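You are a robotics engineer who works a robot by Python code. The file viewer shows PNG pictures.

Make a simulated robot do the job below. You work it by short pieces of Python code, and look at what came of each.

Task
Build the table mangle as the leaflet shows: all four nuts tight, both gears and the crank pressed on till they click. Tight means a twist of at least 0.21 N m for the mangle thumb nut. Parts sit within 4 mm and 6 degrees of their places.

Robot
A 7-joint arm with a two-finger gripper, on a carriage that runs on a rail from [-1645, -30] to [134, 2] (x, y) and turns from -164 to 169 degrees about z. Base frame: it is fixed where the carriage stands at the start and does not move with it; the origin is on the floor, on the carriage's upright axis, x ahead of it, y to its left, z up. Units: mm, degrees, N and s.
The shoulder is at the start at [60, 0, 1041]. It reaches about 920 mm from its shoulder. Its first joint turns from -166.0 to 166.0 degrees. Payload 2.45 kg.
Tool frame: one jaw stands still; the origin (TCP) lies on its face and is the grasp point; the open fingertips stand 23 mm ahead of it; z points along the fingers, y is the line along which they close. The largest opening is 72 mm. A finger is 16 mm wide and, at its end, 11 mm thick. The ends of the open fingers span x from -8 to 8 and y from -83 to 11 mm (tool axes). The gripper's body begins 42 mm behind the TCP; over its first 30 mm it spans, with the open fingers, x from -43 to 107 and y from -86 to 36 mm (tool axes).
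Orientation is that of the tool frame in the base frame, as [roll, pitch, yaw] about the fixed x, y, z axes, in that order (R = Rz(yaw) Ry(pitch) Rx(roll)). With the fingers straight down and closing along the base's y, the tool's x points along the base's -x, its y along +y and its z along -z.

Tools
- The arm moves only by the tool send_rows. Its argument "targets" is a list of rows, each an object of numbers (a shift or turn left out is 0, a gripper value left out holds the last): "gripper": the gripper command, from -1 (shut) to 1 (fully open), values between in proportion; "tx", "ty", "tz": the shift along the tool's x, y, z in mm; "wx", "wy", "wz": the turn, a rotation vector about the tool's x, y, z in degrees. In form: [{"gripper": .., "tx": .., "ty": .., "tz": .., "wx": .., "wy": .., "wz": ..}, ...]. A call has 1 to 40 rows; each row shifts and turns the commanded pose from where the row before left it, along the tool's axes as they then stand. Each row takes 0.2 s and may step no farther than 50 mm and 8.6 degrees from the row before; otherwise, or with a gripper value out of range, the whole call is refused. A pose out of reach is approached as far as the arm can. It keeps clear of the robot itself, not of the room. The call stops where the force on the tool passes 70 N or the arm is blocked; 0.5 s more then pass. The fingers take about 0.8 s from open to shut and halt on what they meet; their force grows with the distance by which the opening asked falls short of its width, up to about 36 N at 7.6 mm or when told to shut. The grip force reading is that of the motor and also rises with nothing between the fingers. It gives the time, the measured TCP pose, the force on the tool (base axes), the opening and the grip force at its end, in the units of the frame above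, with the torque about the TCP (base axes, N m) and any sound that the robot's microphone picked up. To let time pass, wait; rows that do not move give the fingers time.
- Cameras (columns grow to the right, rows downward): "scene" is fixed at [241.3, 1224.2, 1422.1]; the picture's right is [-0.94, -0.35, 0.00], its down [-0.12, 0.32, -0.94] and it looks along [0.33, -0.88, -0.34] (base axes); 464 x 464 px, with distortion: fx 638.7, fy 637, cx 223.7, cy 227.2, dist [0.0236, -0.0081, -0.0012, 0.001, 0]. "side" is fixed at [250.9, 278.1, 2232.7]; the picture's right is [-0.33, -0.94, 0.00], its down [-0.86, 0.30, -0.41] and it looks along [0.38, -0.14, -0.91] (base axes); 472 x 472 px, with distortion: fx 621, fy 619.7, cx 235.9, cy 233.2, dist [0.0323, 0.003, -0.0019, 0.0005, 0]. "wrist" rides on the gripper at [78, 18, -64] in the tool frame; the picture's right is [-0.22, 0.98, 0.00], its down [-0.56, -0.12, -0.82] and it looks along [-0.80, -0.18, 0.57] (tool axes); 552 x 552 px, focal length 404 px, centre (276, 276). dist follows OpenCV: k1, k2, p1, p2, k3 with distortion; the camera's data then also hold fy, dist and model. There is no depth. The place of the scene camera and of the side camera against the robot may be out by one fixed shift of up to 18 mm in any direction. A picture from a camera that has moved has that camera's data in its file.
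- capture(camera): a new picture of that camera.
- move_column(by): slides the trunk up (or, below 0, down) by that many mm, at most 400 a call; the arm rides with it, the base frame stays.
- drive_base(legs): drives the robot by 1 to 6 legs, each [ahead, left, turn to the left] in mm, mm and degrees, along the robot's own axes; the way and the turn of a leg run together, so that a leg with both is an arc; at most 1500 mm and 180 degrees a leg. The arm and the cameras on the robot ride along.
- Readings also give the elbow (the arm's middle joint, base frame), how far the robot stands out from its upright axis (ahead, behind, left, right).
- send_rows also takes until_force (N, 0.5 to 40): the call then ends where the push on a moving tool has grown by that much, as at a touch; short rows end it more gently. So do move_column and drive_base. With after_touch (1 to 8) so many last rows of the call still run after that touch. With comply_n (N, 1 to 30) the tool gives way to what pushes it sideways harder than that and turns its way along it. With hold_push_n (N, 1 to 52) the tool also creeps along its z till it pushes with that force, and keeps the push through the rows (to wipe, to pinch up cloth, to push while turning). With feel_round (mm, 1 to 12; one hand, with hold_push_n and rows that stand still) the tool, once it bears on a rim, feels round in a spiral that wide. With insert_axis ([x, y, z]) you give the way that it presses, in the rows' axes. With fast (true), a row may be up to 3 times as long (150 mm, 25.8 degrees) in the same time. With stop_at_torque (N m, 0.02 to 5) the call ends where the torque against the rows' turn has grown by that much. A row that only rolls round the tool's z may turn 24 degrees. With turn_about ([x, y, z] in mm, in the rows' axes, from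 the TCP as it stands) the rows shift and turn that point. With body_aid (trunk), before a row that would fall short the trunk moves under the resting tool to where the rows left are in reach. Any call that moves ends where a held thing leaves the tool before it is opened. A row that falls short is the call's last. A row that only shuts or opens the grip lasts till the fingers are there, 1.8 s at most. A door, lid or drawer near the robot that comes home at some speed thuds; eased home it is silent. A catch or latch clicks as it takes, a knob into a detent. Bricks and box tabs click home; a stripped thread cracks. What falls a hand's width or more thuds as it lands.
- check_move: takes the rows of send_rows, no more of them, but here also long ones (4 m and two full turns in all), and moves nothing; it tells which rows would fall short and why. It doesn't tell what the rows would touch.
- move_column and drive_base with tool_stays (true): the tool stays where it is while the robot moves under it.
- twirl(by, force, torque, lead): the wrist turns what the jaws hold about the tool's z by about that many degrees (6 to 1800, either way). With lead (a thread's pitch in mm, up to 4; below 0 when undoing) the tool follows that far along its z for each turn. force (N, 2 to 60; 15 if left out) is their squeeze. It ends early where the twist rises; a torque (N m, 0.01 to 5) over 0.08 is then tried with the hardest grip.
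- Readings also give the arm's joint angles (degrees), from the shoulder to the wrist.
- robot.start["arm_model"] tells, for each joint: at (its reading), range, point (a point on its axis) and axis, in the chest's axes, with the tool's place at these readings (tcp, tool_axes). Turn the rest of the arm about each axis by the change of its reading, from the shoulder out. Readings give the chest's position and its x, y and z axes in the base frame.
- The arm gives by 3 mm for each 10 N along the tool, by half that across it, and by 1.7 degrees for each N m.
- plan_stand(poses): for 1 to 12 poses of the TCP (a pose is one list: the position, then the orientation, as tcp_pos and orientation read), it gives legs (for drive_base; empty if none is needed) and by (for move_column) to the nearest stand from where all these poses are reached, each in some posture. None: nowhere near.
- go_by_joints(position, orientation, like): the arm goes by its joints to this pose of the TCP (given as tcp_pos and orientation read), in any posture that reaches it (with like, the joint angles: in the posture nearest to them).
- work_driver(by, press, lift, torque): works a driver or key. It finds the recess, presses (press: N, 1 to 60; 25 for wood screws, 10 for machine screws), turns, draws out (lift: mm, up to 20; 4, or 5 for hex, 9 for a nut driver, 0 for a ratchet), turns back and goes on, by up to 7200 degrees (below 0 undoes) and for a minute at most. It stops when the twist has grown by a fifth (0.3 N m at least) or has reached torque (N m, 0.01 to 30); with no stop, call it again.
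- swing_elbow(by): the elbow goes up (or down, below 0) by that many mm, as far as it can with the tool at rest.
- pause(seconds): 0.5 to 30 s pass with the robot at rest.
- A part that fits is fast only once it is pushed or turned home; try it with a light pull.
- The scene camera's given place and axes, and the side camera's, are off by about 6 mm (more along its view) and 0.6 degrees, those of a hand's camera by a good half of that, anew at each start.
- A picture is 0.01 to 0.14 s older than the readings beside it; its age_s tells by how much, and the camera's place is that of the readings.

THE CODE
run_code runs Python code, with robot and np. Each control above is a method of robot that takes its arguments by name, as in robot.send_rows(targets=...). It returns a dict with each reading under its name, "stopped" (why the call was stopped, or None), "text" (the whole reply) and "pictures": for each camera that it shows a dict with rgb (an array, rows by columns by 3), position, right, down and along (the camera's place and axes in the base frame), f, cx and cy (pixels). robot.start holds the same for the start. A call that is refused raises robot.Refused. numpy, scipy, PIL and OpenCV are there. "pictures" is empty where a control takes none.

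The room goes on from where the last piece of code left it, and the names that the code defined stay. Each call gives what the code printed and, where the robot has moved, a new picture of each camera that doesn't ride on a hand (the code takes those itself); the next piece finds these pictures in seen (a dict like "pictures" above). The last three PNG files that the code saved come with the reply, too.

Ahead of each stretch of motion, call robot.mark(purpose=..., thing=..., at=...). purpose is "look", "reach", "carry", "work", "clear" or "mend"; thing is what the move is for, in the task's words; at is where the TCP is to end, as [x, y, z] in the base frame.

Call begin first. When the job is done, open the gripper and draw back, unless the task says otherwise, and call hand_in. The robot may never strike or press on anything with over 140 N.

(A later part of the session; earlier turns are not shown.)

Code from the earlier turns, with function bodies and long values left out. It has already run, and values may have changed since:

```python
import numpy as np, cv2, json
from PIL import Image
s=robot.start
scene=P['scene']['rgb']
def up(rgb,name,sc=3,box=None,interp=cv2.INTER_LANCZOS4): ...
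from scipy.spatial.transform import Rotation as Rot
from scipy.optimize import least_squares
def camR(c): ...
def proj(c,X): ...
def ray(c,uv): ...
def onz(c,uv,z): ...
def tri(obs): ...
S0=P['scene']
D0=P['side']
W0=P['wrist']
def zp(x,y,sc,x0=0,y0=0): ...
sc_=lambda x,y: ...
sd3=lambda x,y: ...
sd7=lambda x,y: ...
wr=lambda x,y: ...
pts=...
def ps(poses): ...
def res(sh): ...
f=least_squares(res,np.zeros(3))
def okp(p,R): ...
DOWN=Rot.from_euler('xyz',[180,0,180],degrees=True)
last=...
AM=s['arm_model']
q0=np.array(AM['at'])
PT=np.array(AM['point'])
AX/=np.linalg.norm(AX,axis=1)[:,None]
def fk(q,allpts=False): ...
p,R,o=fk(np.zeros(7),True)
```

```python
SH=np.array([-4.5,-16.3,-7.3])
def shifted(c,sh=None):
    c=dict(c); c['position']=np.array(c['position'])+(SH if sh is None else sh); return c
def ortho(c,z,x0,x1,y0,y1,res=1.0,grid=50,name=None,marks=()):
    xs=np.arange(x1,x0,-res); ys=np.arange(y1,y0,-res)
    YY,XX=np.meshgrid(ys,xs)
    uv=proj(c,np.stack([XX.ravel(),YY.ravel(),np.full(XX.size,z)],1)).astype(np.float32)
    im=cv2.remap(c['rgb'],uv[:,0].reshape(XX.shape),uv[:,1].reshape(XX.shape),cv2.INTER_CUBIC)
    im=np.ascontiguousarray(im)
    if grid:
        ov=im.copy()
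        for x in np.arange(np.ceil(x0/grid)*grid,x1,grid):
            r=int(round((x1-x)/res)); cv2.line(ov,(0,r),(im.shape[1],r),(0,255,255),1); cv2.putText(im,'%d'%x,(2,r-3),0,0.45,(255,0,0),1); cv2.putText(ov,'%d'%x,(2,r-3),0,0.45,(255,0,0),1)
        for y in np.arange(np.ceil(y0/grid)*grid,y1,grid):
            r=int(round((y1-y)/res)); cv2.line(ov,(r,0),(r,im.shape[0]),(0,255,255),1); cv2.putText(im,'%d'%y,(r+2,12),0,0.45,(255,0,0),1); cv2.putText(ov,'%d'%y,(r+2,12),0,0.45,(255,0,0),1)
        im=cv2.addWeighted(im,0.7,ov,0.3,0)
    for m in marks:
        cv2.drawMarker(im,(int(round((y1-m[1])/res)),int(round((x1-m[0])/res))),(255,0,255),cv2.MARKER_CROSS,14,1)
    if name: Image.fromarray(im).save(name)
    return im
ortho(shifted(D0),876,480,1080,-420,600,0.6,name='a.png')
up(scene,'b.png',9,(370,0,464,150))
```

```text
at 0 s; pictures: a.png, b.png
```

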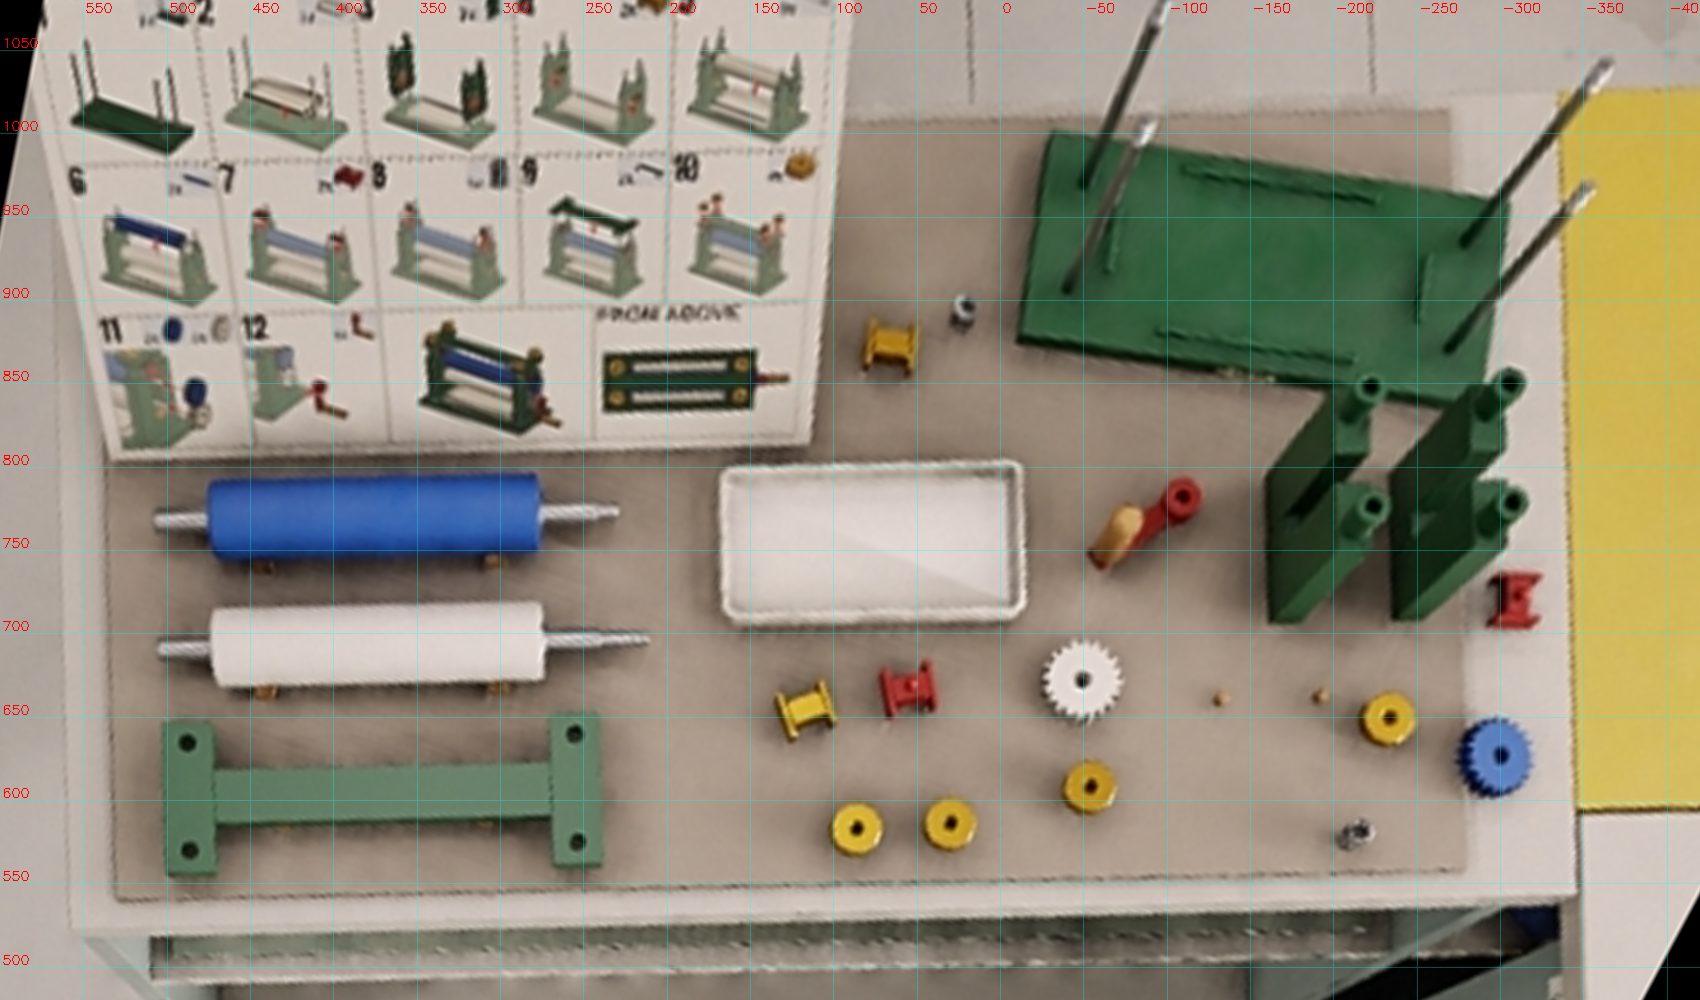

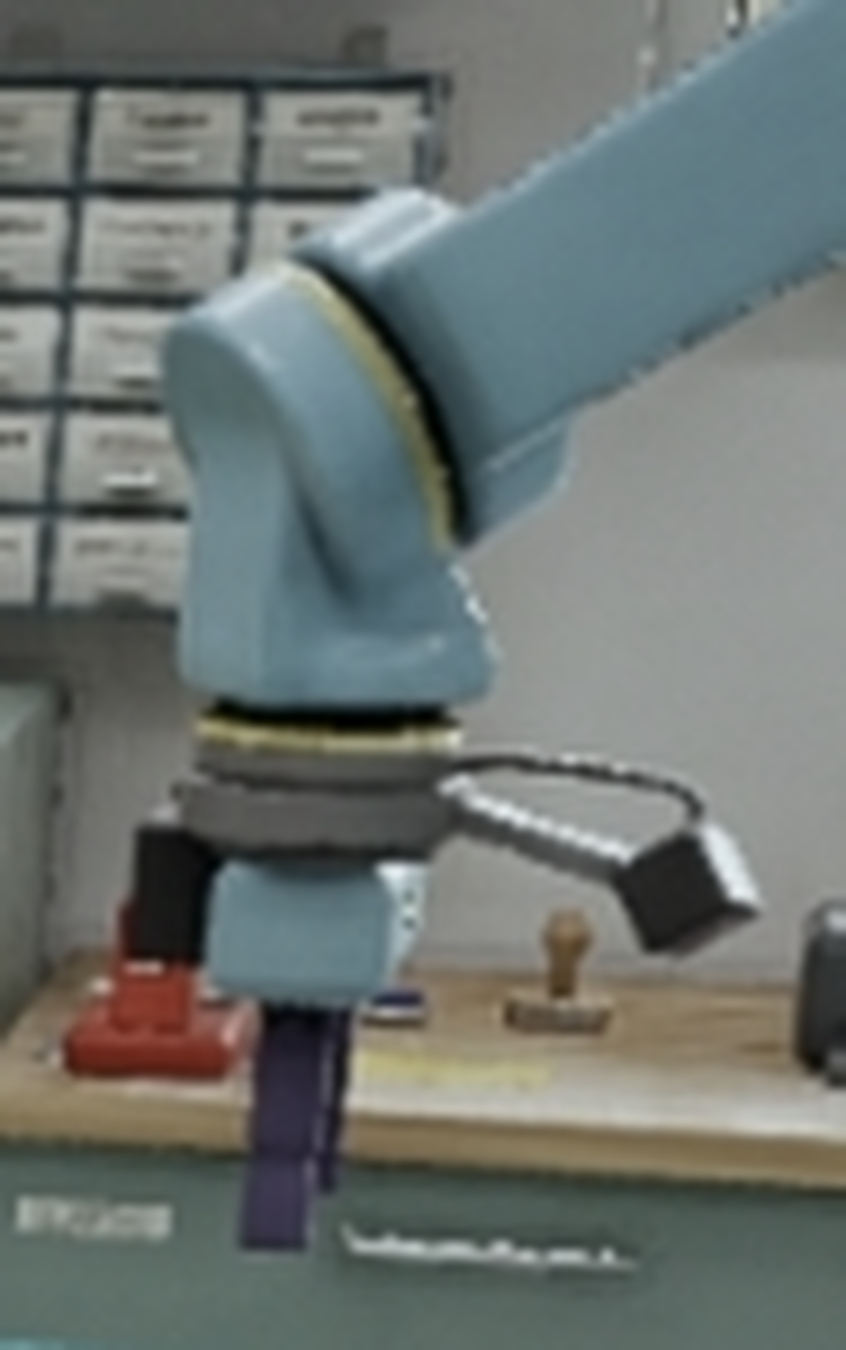

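```python
import pickle,time
VIEWS=[dict(W0,tcp=np.array(s['tcp_pos']),ori=np.array(s['orientation']),width=s['width'])]
LAST=dict(s)
def note(r,quiet=False):
    global LAST
    LAST=r
    if not quiet:
        print('t',r.get('clock'),'tcp',r['tcp_pos'],'ori',r['orientation'],'F',r['contact_force'],'T',r['ft_torque'],'w',r['width'],'gf',r['gripper_force'],'q',r['joint angles'],'stop',r['stopped'])
        known=('clock','tcp_pos','orientation','contact_force','ft_torque','width','gripper_force','joint angles','elbow','trunk travel','robot x, y','stands out','chest')
        for l in r['text'].split('\n'):
            if not l.startswith(known): print('   >',l)
    return r
def snap(name=None,sc=2):
    c=robot.capture(camera='wrist')['pictures']['wrist']
    v=dict(c,tcp=np.array(LAST['tcp_pos']),ori=np.array(LAST['orientation']),width=LAST['width'])
    VIEWS.append(v)
    if name: up(v['rgb'],name,sc)
    print('view',len(VIEWS)-1)
    return v
robot.mark(purpose='reach',thing='tray',at=[499,-274,1195])
r=note(robot.drive_base(legs=[[132,2.4,0]])); print(r['robot x, y, heading'])
snap()
r=note(robot.move_column(by=60)); print(r['chest position'],r['trunk travel left (down, up)'])
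snap('a.png')
```

```text
t 1.6 tcp [491.1, -274.3, 1135.0] ori [179.9, 0.1, 179.9] F [0.2, -0.5, 0.0] T [0.02, -0.02, -0.01] w 72.1 gf 0.0 q [54.1, 10.0, 13.7, 108.3, -23.0, 73.0, -59.6] stop None
[126.4, -1.3, -0.0]
view 1
t 2.9 tcp [493.4, -272.5, 1193.8] ori [179.9, 0.1, 179.9] F [0.5, 0.0, -0.7] T [0.03, 0.02, -0.01] w 72.1 gf 0.1 q [54.2, 10.0, 13.9, 108.2, -23.0, 73.1, -59.6] stop None
[128.2, 2.3, 1100.8] [-584.0, 6.0]
view 2
at 3 s; pictures: scene, side, a.png
```

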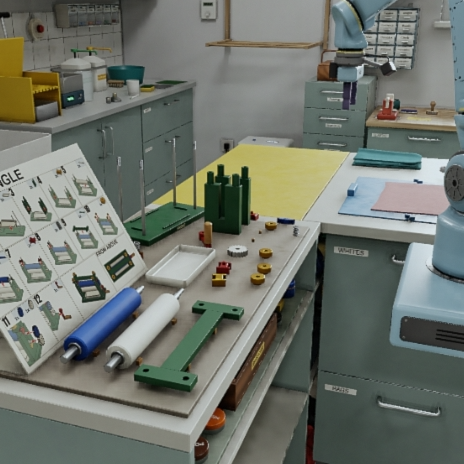

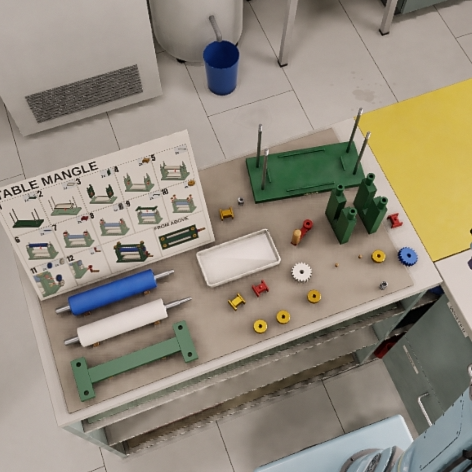

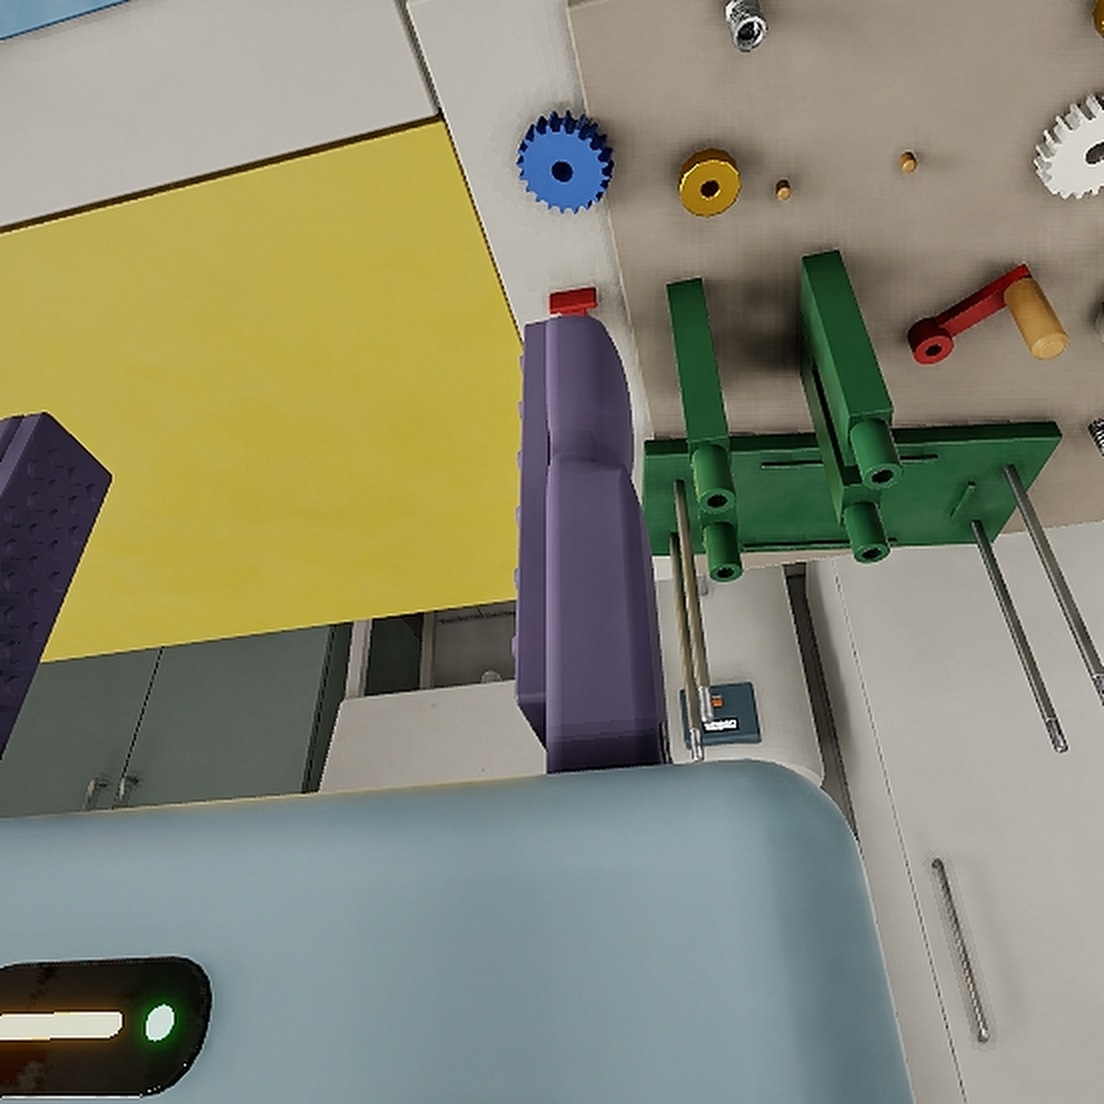

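```python
from scipy.spatial.transform import Slerp
def Rof(ori): return Rot.from_euler('xyz',ori,degrees=True)
# nominal mount from the readings
for v in VIEWS:
    Rt=Rof(v['ori']).as_matrix()
    print(np.round(Rt.T@(np.array(v['position'])-v['tcp']),2).tolist(), np.round((camR(v)@Rt),4).tolist())
CAM_P=np.mean([Rof(v['ori']).as_matrix().T@(np.array(v['position'])-v['tcp']) for v in VIEWS],0)
CAM_R=Rot.from_matrix(np.array([camR(v)@Rof(v['ori']).as_matrix() for v in VIEWS])).mean().as_matrix()
def RZ(a): return Rot.from_euler('z',a,degrees=True)
def down(psi=0,tilt=0):
    # psi: yaw from the standard down pose; tilt: about the tool's y (+: fingers lean towards tool +x)
    return RZ(psi)*DOWN*Rot.from_euler('y',tilt,degrees=True)
def cur(): return np.array(LAST['tcp_pos'],float),Rof(LAST['orientation'])
def simcam(p,R):
    Rm=R.as_matrix(); C=CAM_R@Rm.T
    return dict(position=p+Rm@CAM_P,right=C[0],down=C[1],along=C[2],f=403.8,cx=276.,cy=276.)
def dense(wps,blend=40):
    # wps: list of (p,R); returns densely sampled path with rounded corners
    Ps=[np.array(w[0],float) for w in wps]; Rs=Rot.concatenate([w[1] for w in wps])
    L=[max(np.linalg.norm(Ps[i+1]-Ps[i]),np.degrees((Rs[i].inv()*Rs[i+1]).magnitude())*5.8,1e-3) for i in range(len(Ps)-1)]
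    S=np.r_[0,np.cumsum(L)]; sl=Slerp(S,Rs)
    def lin(t): 
        t=min(max(t,0),S[-1]); return np.array([np.interp(t,S,[p[k] for p in Ps]) for k in range(3)]),sl(t)
    bl=blend if hasattr(blend,'__len__') else [blend]*(len(Ps)-2)
    def at(t):
        for i in range(1,len(Ps)-1):
            b=min(bl[i-1],L[i-1]/2,L[i]/2)
            if b>0 and abs(t-S[i])<b:
                u=(t-S[i]+b)/(2*b); (pa,Ra),(pb,Rb)=lin(S[i]-b),lin(S[i]+b)
                p=(1-u)**2*pa+2*u*(1-u)*Ps[i]+u*u*pb
                ra=(Rs[i].inv()*Ra).as_rotvec();rb=(Rs[i].inv()*Rb).as_rotvec()
                return p,Rs[i]*Rot.from_rotvec((1-u)**2*ra+u*u*rb)
        return lin(t)
    return at,S[-1]
def plan(wps,step=42,blend=40,start=None,end_step=None):
    at,L=dense([start or cur()]+list(wps),blend)
    es=end_step or step*0.3
    # ease in and out
    ts=np.linspace(0,L,400); v=np.minimum(step,np.minimum(np.sqrt((step*0.35)**2+2*14*ts),np.sqrt(es**2+2*9*(L-ts))))
    T=np.r_[0,np.cumsum(np.diff(ts)/((v[1:]+v[:-1])/2))]; n=max(1,int(np.ceil(T[-1])))
    return [at(np.interp(T[-1]*k/n,T,ts)) for k in range(1,n+1)]
def torows(poses,start=None,grip=None):
    p,R=start or cur(); rows=[]
    for k,(p2,R2) in enumerate(poses):
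        d=R.inv().apply(p2-p); w=np.degrees((R.inv()*R2).as_rotvec())
        row=dict(zip(('tx','ty','tz','wx','wy','wz'),[float(round(x,3)) for x in np.r_[d,w]]))
        if grip is not None and k==0: row['gripper']=float(grip)
        rows.append(row); p,R=p2,R2
    return rows
def G(w): return float(np.clip(w/36.-1,-1,1))
def go(wps,step=42,blend=40,grip=None,end_step=None,check=True,quiet=False,**kw):
    rows=torows(plan(wps,step,blend,end_step=end_step),grip=grip)
    for i in range(0,len(rows),40):
        if check:
            t=robot.check_move(targets=rows[i:i+40])['text']
            if 'every row is in reach' not in t: print('NOT MOVED:',t); return None
        r=note(robot.send_rows(targets=rows[i:i+40],**kw),quiet)
        if r['stopped']: break
    p,R=cur(); print('   err',p-np.array(wps[-1][0]),np.round(np.degrees((R*wps[-1][1].inv()).as_rotvec()),2).tolist(),'rows',len(rows))
    return r
def chk(wps,step=48):
    rows=torows(plan(wps,step)); 
    print(len(rows),robot.check_move(targets=rows[:40])['text'])
leaf=np.array([[964,116,1133],[814,116,877],[804,531,876],[954,531,1133]])
for p,psi in [((600,-60,1150),10),((640,40,1130),45),((660,60,1120),50),((700,78,1000),90)]:
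    c=simcam(np.array(p,float),down(psi)); print(p,psi,proj(c,leaf).round().tolist(),proj(c,[[900,-40,1068],[866,-266,1068],[707,78,890]]).round().tolist())
```

```text
[79.09, 17.71, -64.21] [[-0.2187, 0.9758, 0.0016], [-0.5599, -0.1241, -0.8192], [-0.7992, -0.18, 0.5735]]
[77.42, 18.08, -64.8] [[-0.2195, 0.9756, 0.0035], [-0.5621, -0.1235, -0.8178], [-0.7974, -0.1815, 0.5755]]
[78.32, 16.58, -64.91] [[-0.2172, 0.9761, 0.0003], [-0.5615, -0.1247, -0.818], [-0.7985, -0.1779, 0.5752]]
(600, -60, 1150) 10 [[469.0, 460.0], [452.0, 171.0], [876.0, 148.0], [922.0, 455.0]] [[311.0, 376.0], [68.0, 366.0], [449.0, 81.0]]
(640, 40, 1130) 45 [[153.0, 474.0], [247.0, 169.0], [505.0, 288.0], [463.0, 503.0]] [[-18.0, 338.0], [-676.0, 169.0], [272.0, 65.0]]
(660, 60, 1120) 50 [[100.0, 480.0], [223.0, 150.0], [480.0, 293.0], [428.0, 511.0]] [[-104.0, 318.0], [-1199.0, 8.0], [256.0, 30.0]]
(700, 78, 1000) 90 [[-691.0, 881.0], [91.0, 146.0], [274.0, 392.0], [137.0, 637.0]] [[-16092.0, 828.0], [805.0, 552.0], [260.0, 44.0]]
at 3 s; pictures: none, as the robot has not moved
```

```python
robot.mark(purpose='reach',thing='tray',at=[706,78,905])
go([((590,-90,1145),down(15))],grip=G(40)); snap('a.png')
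go([((655,30,1100),down(52))]); snap('b.png')
```

```text
t 4.7 tcp [589.1, -92.0, 1142.2] ori [-179.7, 0.1, -164.9] F [-0.4, -0.2, 0.2] T [-0.04, 0.03, -0.01] w 39.9 gf 0.2 q [33.1, 14.0, 23.7, 113.8, -24.0, 62.6, -37.9] stop None
   > joints allow a turn about the tool's z of: [220.0, -160.0]
   err [-0.9 -2.  -2.8] [-0.26, -0.17, 0.1] rows 7
view 3
t 6.6 tcp [654.5, 30.2, 1105.1] ori [179.9, -0.3, -127.9] F [-0.9, 0.7, -0.2] T [-0.01, -0.01, 0.03] w 39.9 gf 0.0 q [21.4, 25.9, 33.4, 106.2, -34.4, 62.4, -49.0] stop None
   > joints allow a turn about the tool's z of: [360.0, -140.0]
   err [-0.5  0.2  5.1] [-0.18, 0.26, 0.1] rows 7
view 4
at 7 s; pictures: scene, side, a.png, b.png
```

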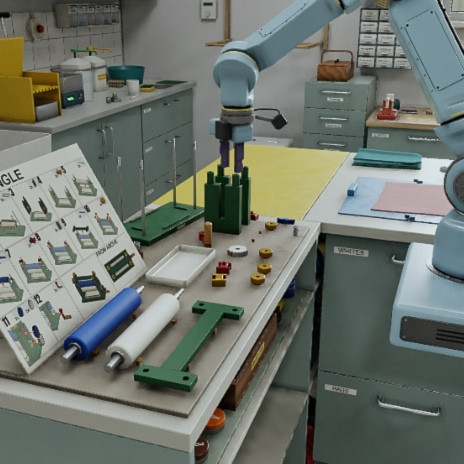

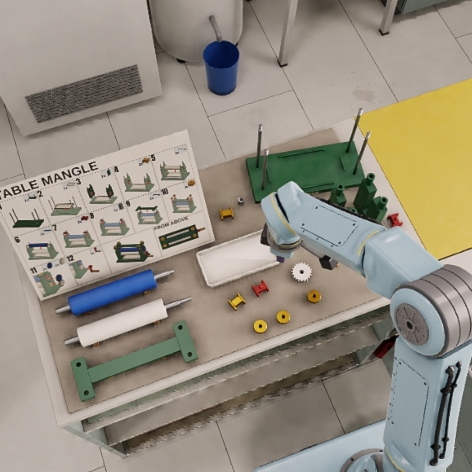

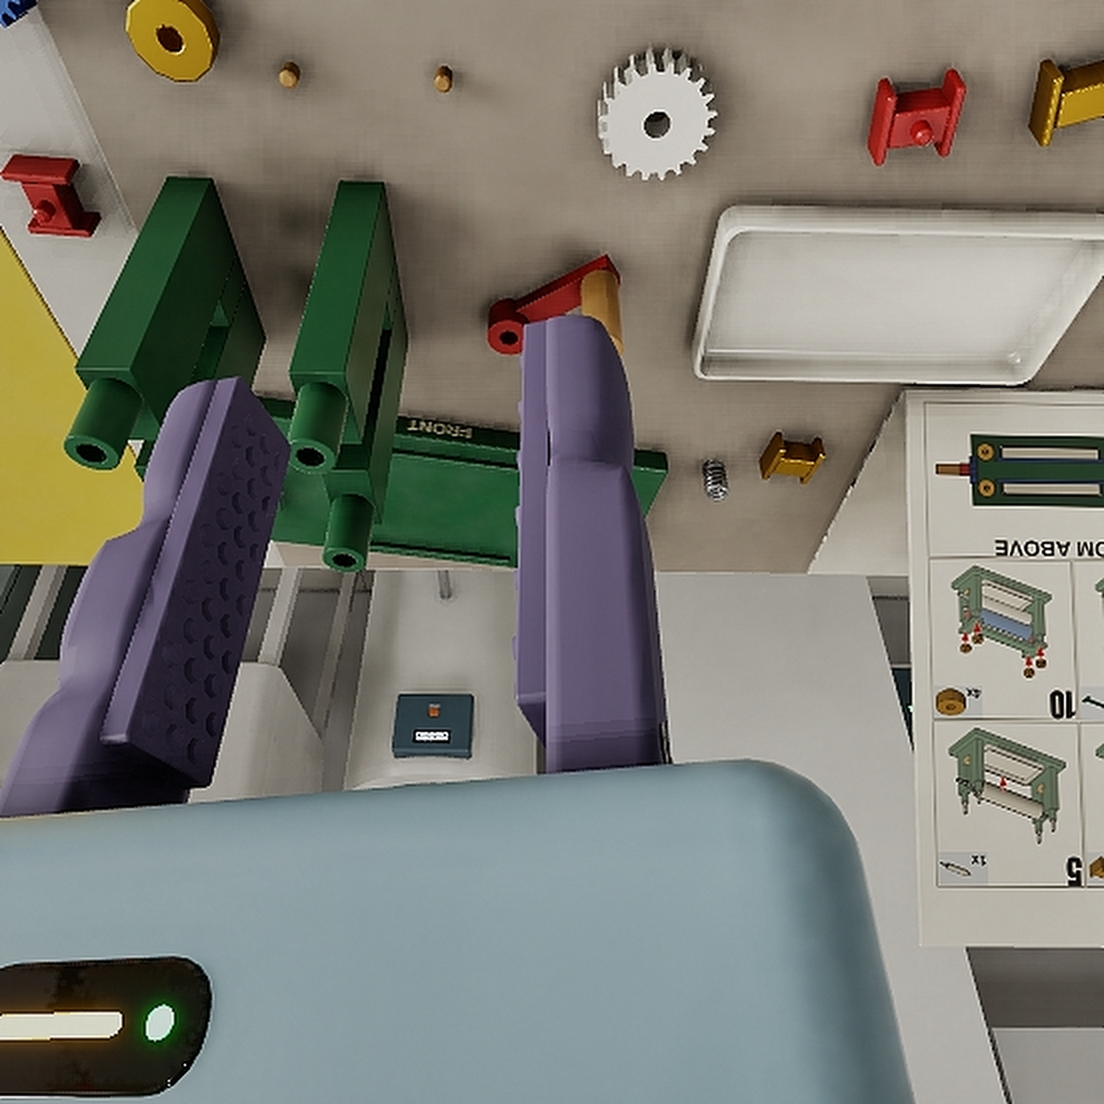

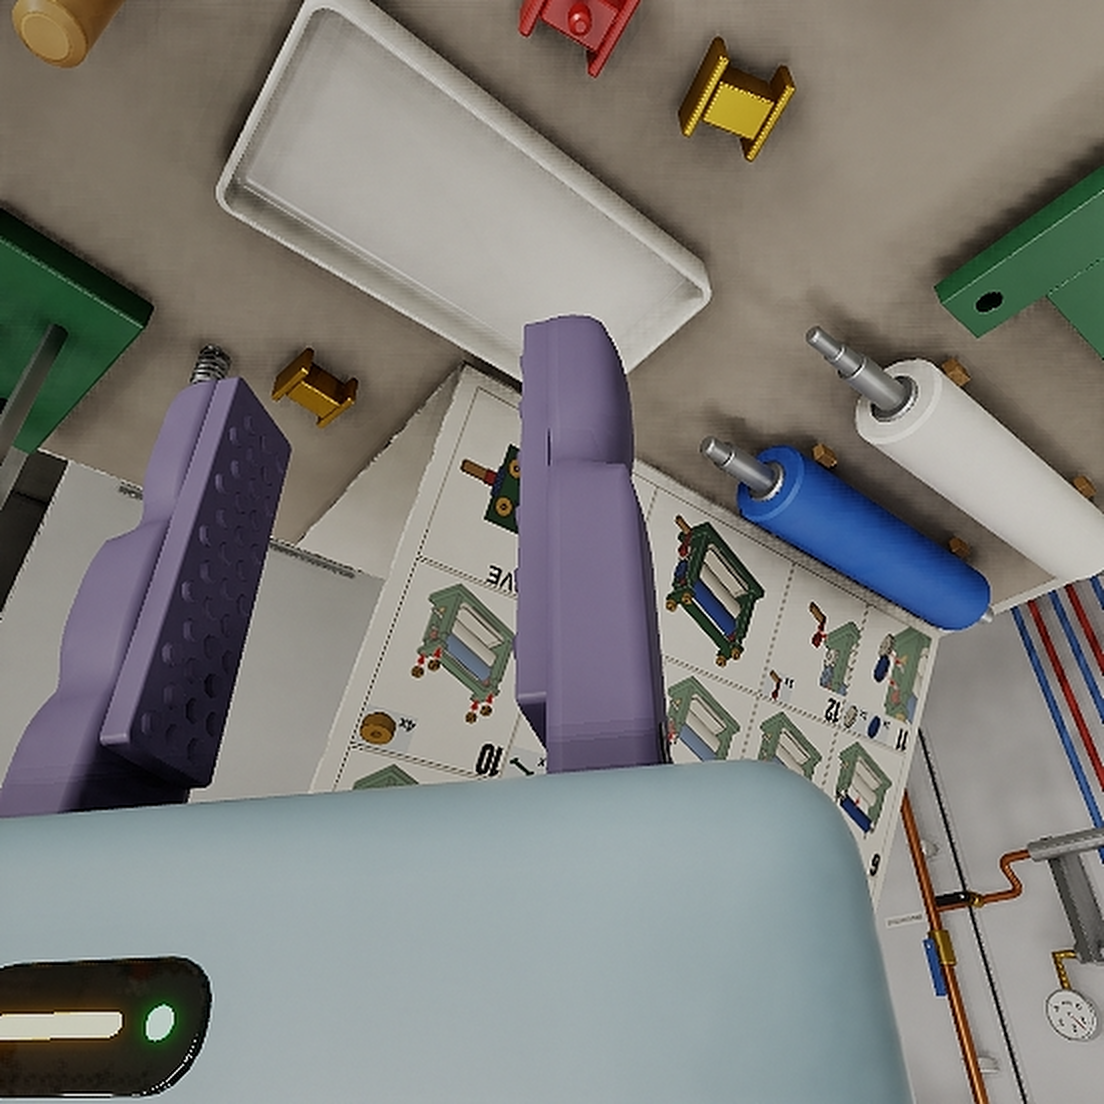

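```python
for v in VIEWS:
    Rt=Rof(v['ori']).as_matrix()
    print(np.round(Rt.T@(np.array(v['position'])-v['tcp']),2).tolist(), np.round((camR(v)@Rt),4).tolist(),v['age_s'])
c=robot.capture(camera='wrist')['pictures']['wrist']; print(c['position'],VIEWS[-1]['position'],c['along']*100,VIEWS[-1]['along']*100)
print(LAST['text'])
up(VIEWS[4]['rgb'][::-1,::-1],'a.png',6,(50,90,290,400))
up(VIEWS[3]['rgb'][::-1,::-1],'b.png',6,(0,80,230,380))
up(VIEWS[4]['rgb'][::-1,::-1],'c.png',7,(130,320,440,552))
```

```text
[79.09, 17.71, -64.21] [[-0.2187, 0.9758, 0.0016], [-0.5599, -0.1241, -0.8192], [-0.7992, -0.18, 0.5735]] 0.023
[77.42, 18.08, -64.8] [[-0.2195, 0.9756, 0.0035], [-0.5621, -0.1235, -0.8178], [-0.7974, -0.1815, 0.5755]] 0.042
[78.32, 16.58, -64.91] [[-0.2172, 0.9761, 0.0003], [-0.5615, -0.1247, -0.818], [-0.7985, -0.1779, 0.5752]] 0.038
[78.1, 16.51, -65.32] [[-0.2188, 0.9758, -0.0031], [-0.5593, -0.128, -0.819], [-0.7996, -0.1775, 0.5737]] 0.036
[77.69, 18.08, -63.66] [[-0.2185, 0.9758, -0.0018], [-0.559, -0.1266, -0.8194], [-0.7999, -0.1781, 0.5731]] 0.031
[ 592.8  -19.8 1169.2] [ 592.8  -19.8 1169.2] [ 62.9  52.  -57.8] [ 62.9  52.  -57.8]
clock: 6.6
tcp_pos: [654.5, 30.2, 1105.1]
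orientation: [179.9, -0.3, -127.9]
contact_force: [-0.9, 0.7, -0.2]
ft_torque: [-0.01, -0.01, 0.03]
width: 39.9
gripper_force: 0.0
joint angles: [21.4, 25.9, 33.4, 106.2, -34.4, 62.4, -49.0]
elbow: [391.5, -55.6, 1451.1]
joints allow a turn about the tool's z of: [360.0, -140.0]
trunk travel left (down, up): [-584.0, 6.0]
robot x, y, heading: [130.1, -0.1, -0.1]
stands out: [602.0, 1986.0, 227.0, 218.0]
chest position: [128.1, 2.0, 1101.0]
chest axes: [[1.0, -0.0014, 0.0], [0.0014, 1.0, 0.0002], [0.0, -0.0002, 1.0]]
at 7 s; pictures: a.png, b.png
```

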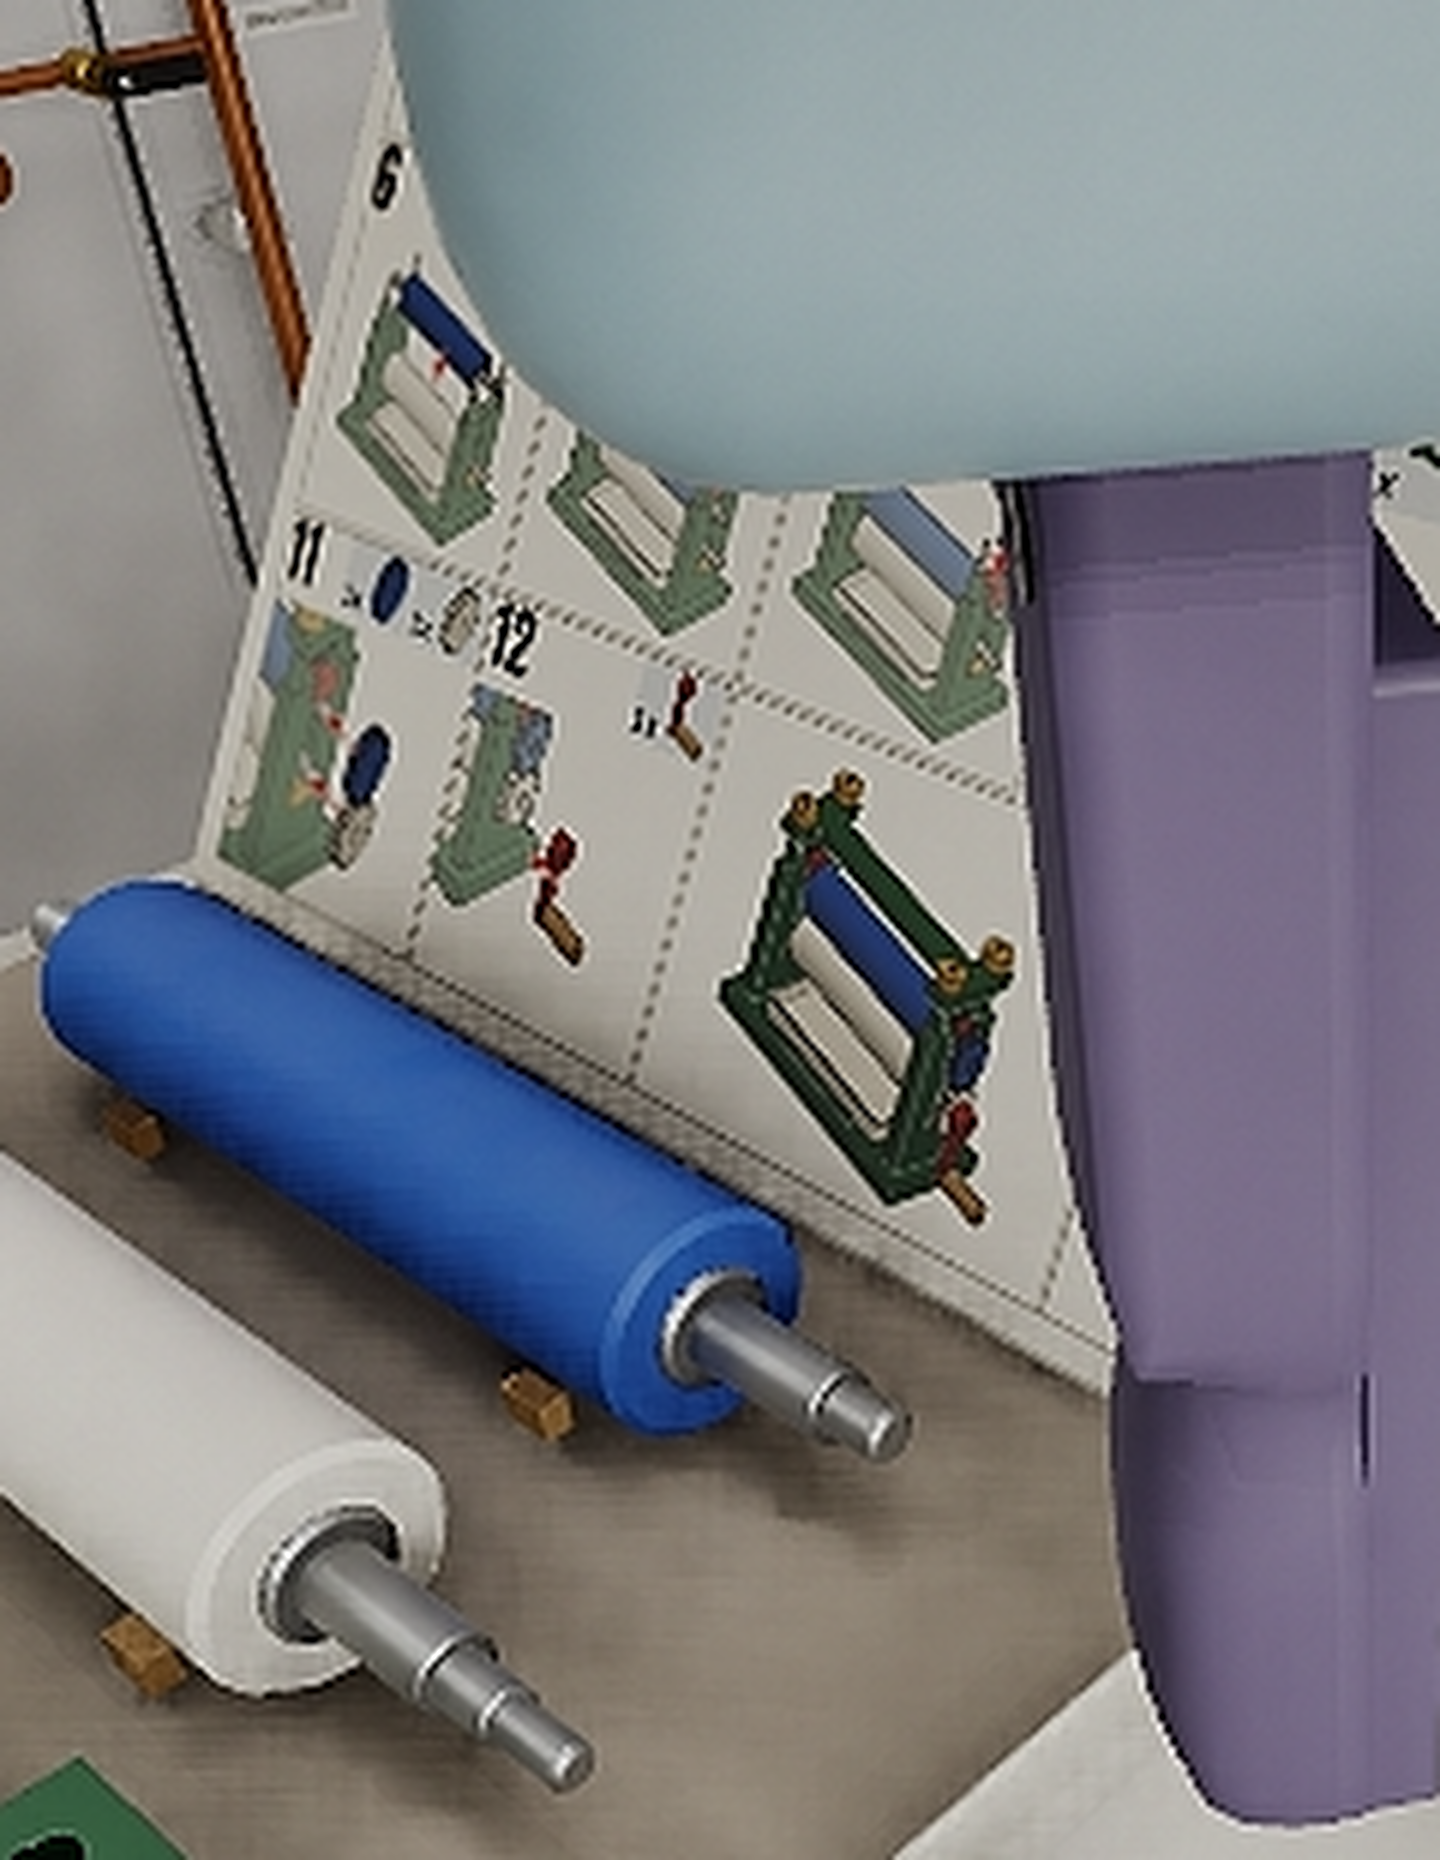

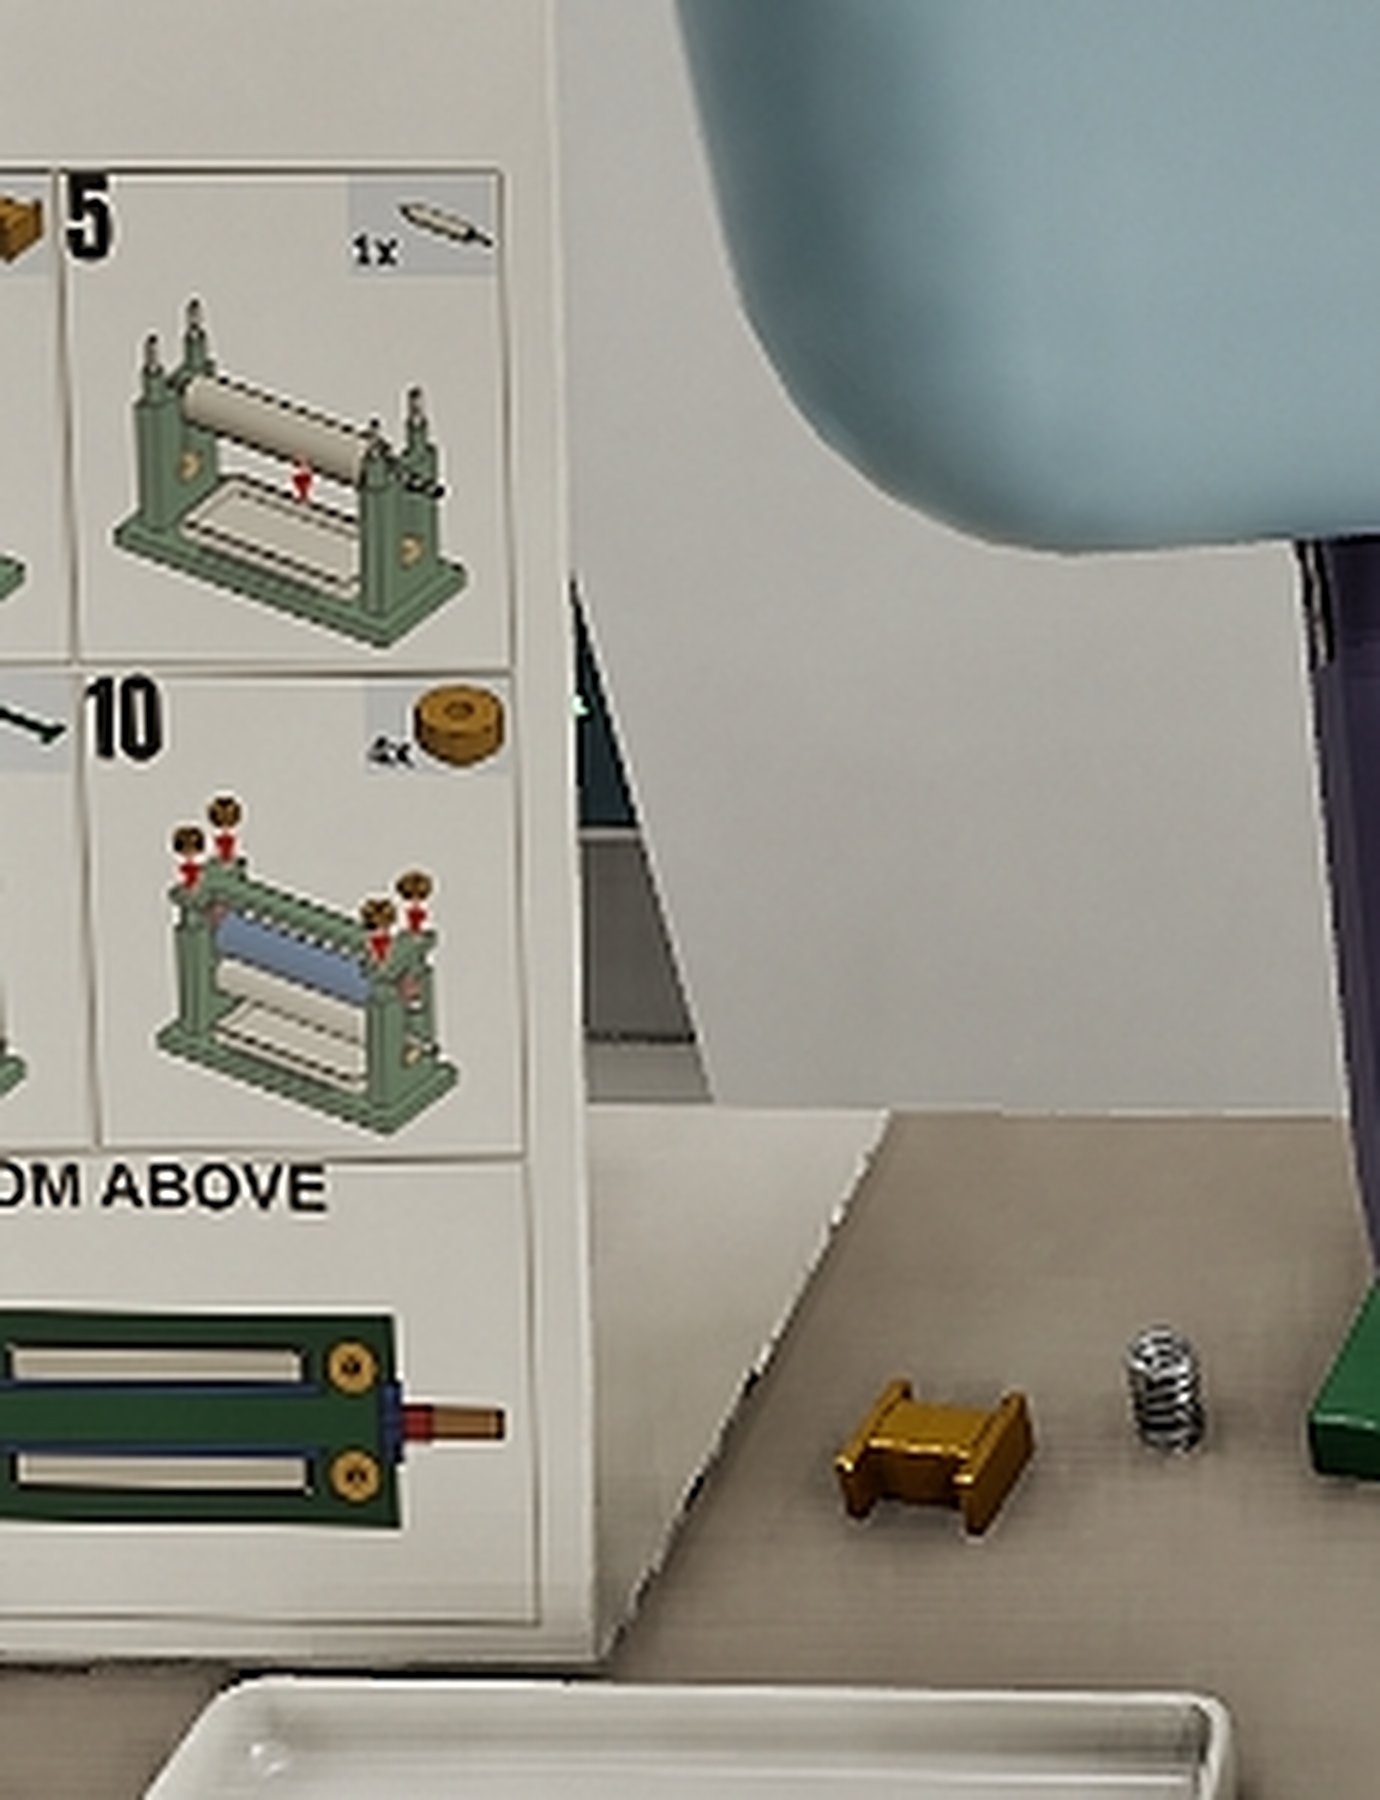

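```python
from scipy.ndimage import map_coordinates, gaussian_filter
def samp(c,X,ch=None):
    uv=proj(c,X); im=c['rgb'].astype(float)
    return np.stack([map_coordinates(im[...,k],[uv[:,1],uv[:,0]],order=1,mode='nearest') for k in range(3)],1)
def basis(n):
    n=np.array(n,float);n/=np.linalg.norm(n); a=np.cross([0,1,0] if abs(n[1])<.9 else [1,0,0],n);a/=np.linalg.norm(a); return a,np.cross(n,a)
def circ(c,X,r,sign=1,win=None,n=(0,0,1),arc=None,iters=3,fixr=False):
    # fit a circle's edge in the plane through X; sign=+1: brighter outside, -1: darker outside, 0: any colour step
    X=np.array(X,float); a,b=basis(n); win=win or r*0.5
    th=np.radians(np.arange(0,360,6) if arc is None else np.arange(arc[0],arc[1],4))
    for it in range(iters):
        rr=np.linspace(r-win,r+win,41)
        Q=X+(np.cos(th)[:,None,None]*a+np.sin(th)[:,None,None]*b)*rr[None,:,None]
        I=samp(c,Q.reshape(-1,3)).reshape(len(th),len(rr),3)
        I=gaussian_filter(I,(0.5,1.5,0)); g=np.gradient(I,axis=1)
        g=np.linalg.norm(g,axis=2) if sign==0 else sign*g.sum(2)
        g=np.maximum(g,0); k=g.argmax(1); m=g.max(1)
        w=np.maximum(g-0.6*m[:,None],0); w[np.abs(np.arange(41)[None]-k[:,None])>8]=0
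        re=(w*rr).sum(1)/(w.sum(1)+1e-9); ok=m>0.25*np.median(m)
        E=np.stack([re*np.cos(th),re*np.sin(th)],1)[ok]
        f=least_squares(lambda p:np.hypot(*(E-p[:2]).T)-(r if fixr else p[2]),[0,0,r],loss='soft_l1',f_scale=0.15)
        X=X+f.x[0]*a+f.x[1]*b
        if not fixr: r=f.x[2]
    return X,r,float(np.median(np.abs(f.fun)))
OBS={}   # name -> {view: uv}
def addc(name,vi,uv,z,r,sign=1,**k):
    c=CAMS(vi); X,r2,e=circ(c,onz(c,uv,z),r,sign,**k); u=proj(c,X)[0]
    OBS.setdefault(name,{})[vi]=u; print(name,vi,X,'r %.2f e %.2f'%(r2,e),'moved',u-np.array(uv))
def addp(name,vi,uv): OBS.setdefault(name,{})[vi]=np.array(uv,float)
def CAMS(vi): return VIEWS[vi] if isinstance(vi,int) else shifted(S0 if vi=='S' else D0)
for n,z,r,d in [('wgear',882,5,{0:(1069,427),3:(657,124)}),('nut4',883,4.5,{0:(739,451),2:(709,189),3:(170,38)}),('bgear',880,5,{2:(562,171)}),
 ('ch1F',1016,4.7,{0:(885,709),2:(882,475),3:(311,457)}),('ch1B',1016,4.7,{0:(876,750),2:(871,552),3:(345,559)}),('ch2F',1016,4.7,{0:(746,722),2:(717,499),3:(90,452)}),('ch2B',1016,4.7,{2:(725,571)}),
 ('hub',885,4.2,{0:(930,551),2:(932,349),3:(508,338)}),('brRB',892,5,{4:(989,301)})]:
    for vi,uv in d.items(): addc(n,vi,wr(*uv),z,r)
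for n in OBS:
    if len(OBS[n])>1: print(n,*tri([(CAMS(v),u) for v,u in OBS[n].items()]))
up(VIEWS[1]['rgb'],'a.png',2)
```

```text
wgear 0 [672.2 -48.7 882. ] r 5.00 e 0.22 moved [-0.2 -0.3]
wgear 3 [674.7 -47.8 882. ] r 5.22 e 0.06 moved [-0.2  0.3]
nut4 0 [ 650.6 -230.2  883. ] r 4.05 e 0.14 moved [-0.4 -0.3]
nut4 2 [ 649.7 -228.6  883. ] r 4.29 e 0.17 moved [ 0.1 -0.4]
nut4 3 [ 650.8 -231.4  883. ] r 4.45 e 0.12 moved [-0.3  0.3]
bgear 2 [ 626.8 -298.1  880. ] r 5.05 e 0.22 moved [-0.1  0.2]
ch1F 0 [ 730.2 -169.9 1016. ] r 4.82 e 0.39 moved [0.8 0.8]
ch1F 2 [ 726.5 -169.4 1016. ] r 4.62 e 0.20 moved [0.1 0.6]
ch1F 3 [ 728.3 -173.2 1016. ] r 4.79 e 0.07 moved [-0.7 -0.1]
ch1B 0 [ 794.8 -169.9 1016. ] r 4.59 e 0.48 moved [-0.6  1.4]
ch1B 2 [ 790.9 -168.3 1016. ] r 4.57 e 0.31 moved [0.1 0.9]
ch1B 3 [ 793.3 -172.1 1016. ] r 4.77 e 0.17 moved [-0.6  0.6]
ch2F 0 [ 731.4 -246.9 1016. ] r 4.57 e 0.51 moved [-0.9  0.8]
ch2F 2 [ 728.1 -244.9 1016. ] r 4.64 e 0.16 moved [-0.1  1. ]
ch2F 3 [ 729.7 -249.9 1016. ] r 4.83 e 0.09 moved [0.4 0.5]
ch2B 2 [ 792.1 -244.  1016. ] r 4.56 e 0.20 moved [0.  0.8]
hub 0 [ 781.1 -107.   885. ] r 4.01 e 0.30 moved [-0.2  0.8]
hub 2 [ 780.7 -105.4  885. ] r 4.33 e 0.18 moved [0.6 0.6]
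hub 3 [ 782.9 -107.2  885. ] r 4.44 e 0.14 moved [ 0.2 -0.1]
brRB 4 [641.9 255.2 892. ] r 5.00 e 0.11 moved [-0.1  0.3]
wgear [675.8 -47.1 879.2] [0.4, 0.4]
nut4 [ 649.  -229.8  884.9] [0.7, 1.2, 1.1]
ch1F [ 722.8 -171.1 1019.5] [0.5, 0.8, 1.0]
ch1B [ 787.  -170.4 1019.2] [1.0, 1.2, 0.9]
ch2F [ 724.4 -246.2 1019.4] [1.0, 1.2, 1.0]
hub [ 780.9 -106.6  885.7] [0.7, 1.2, 1.2]
at 7 s; pictures: a.png
```

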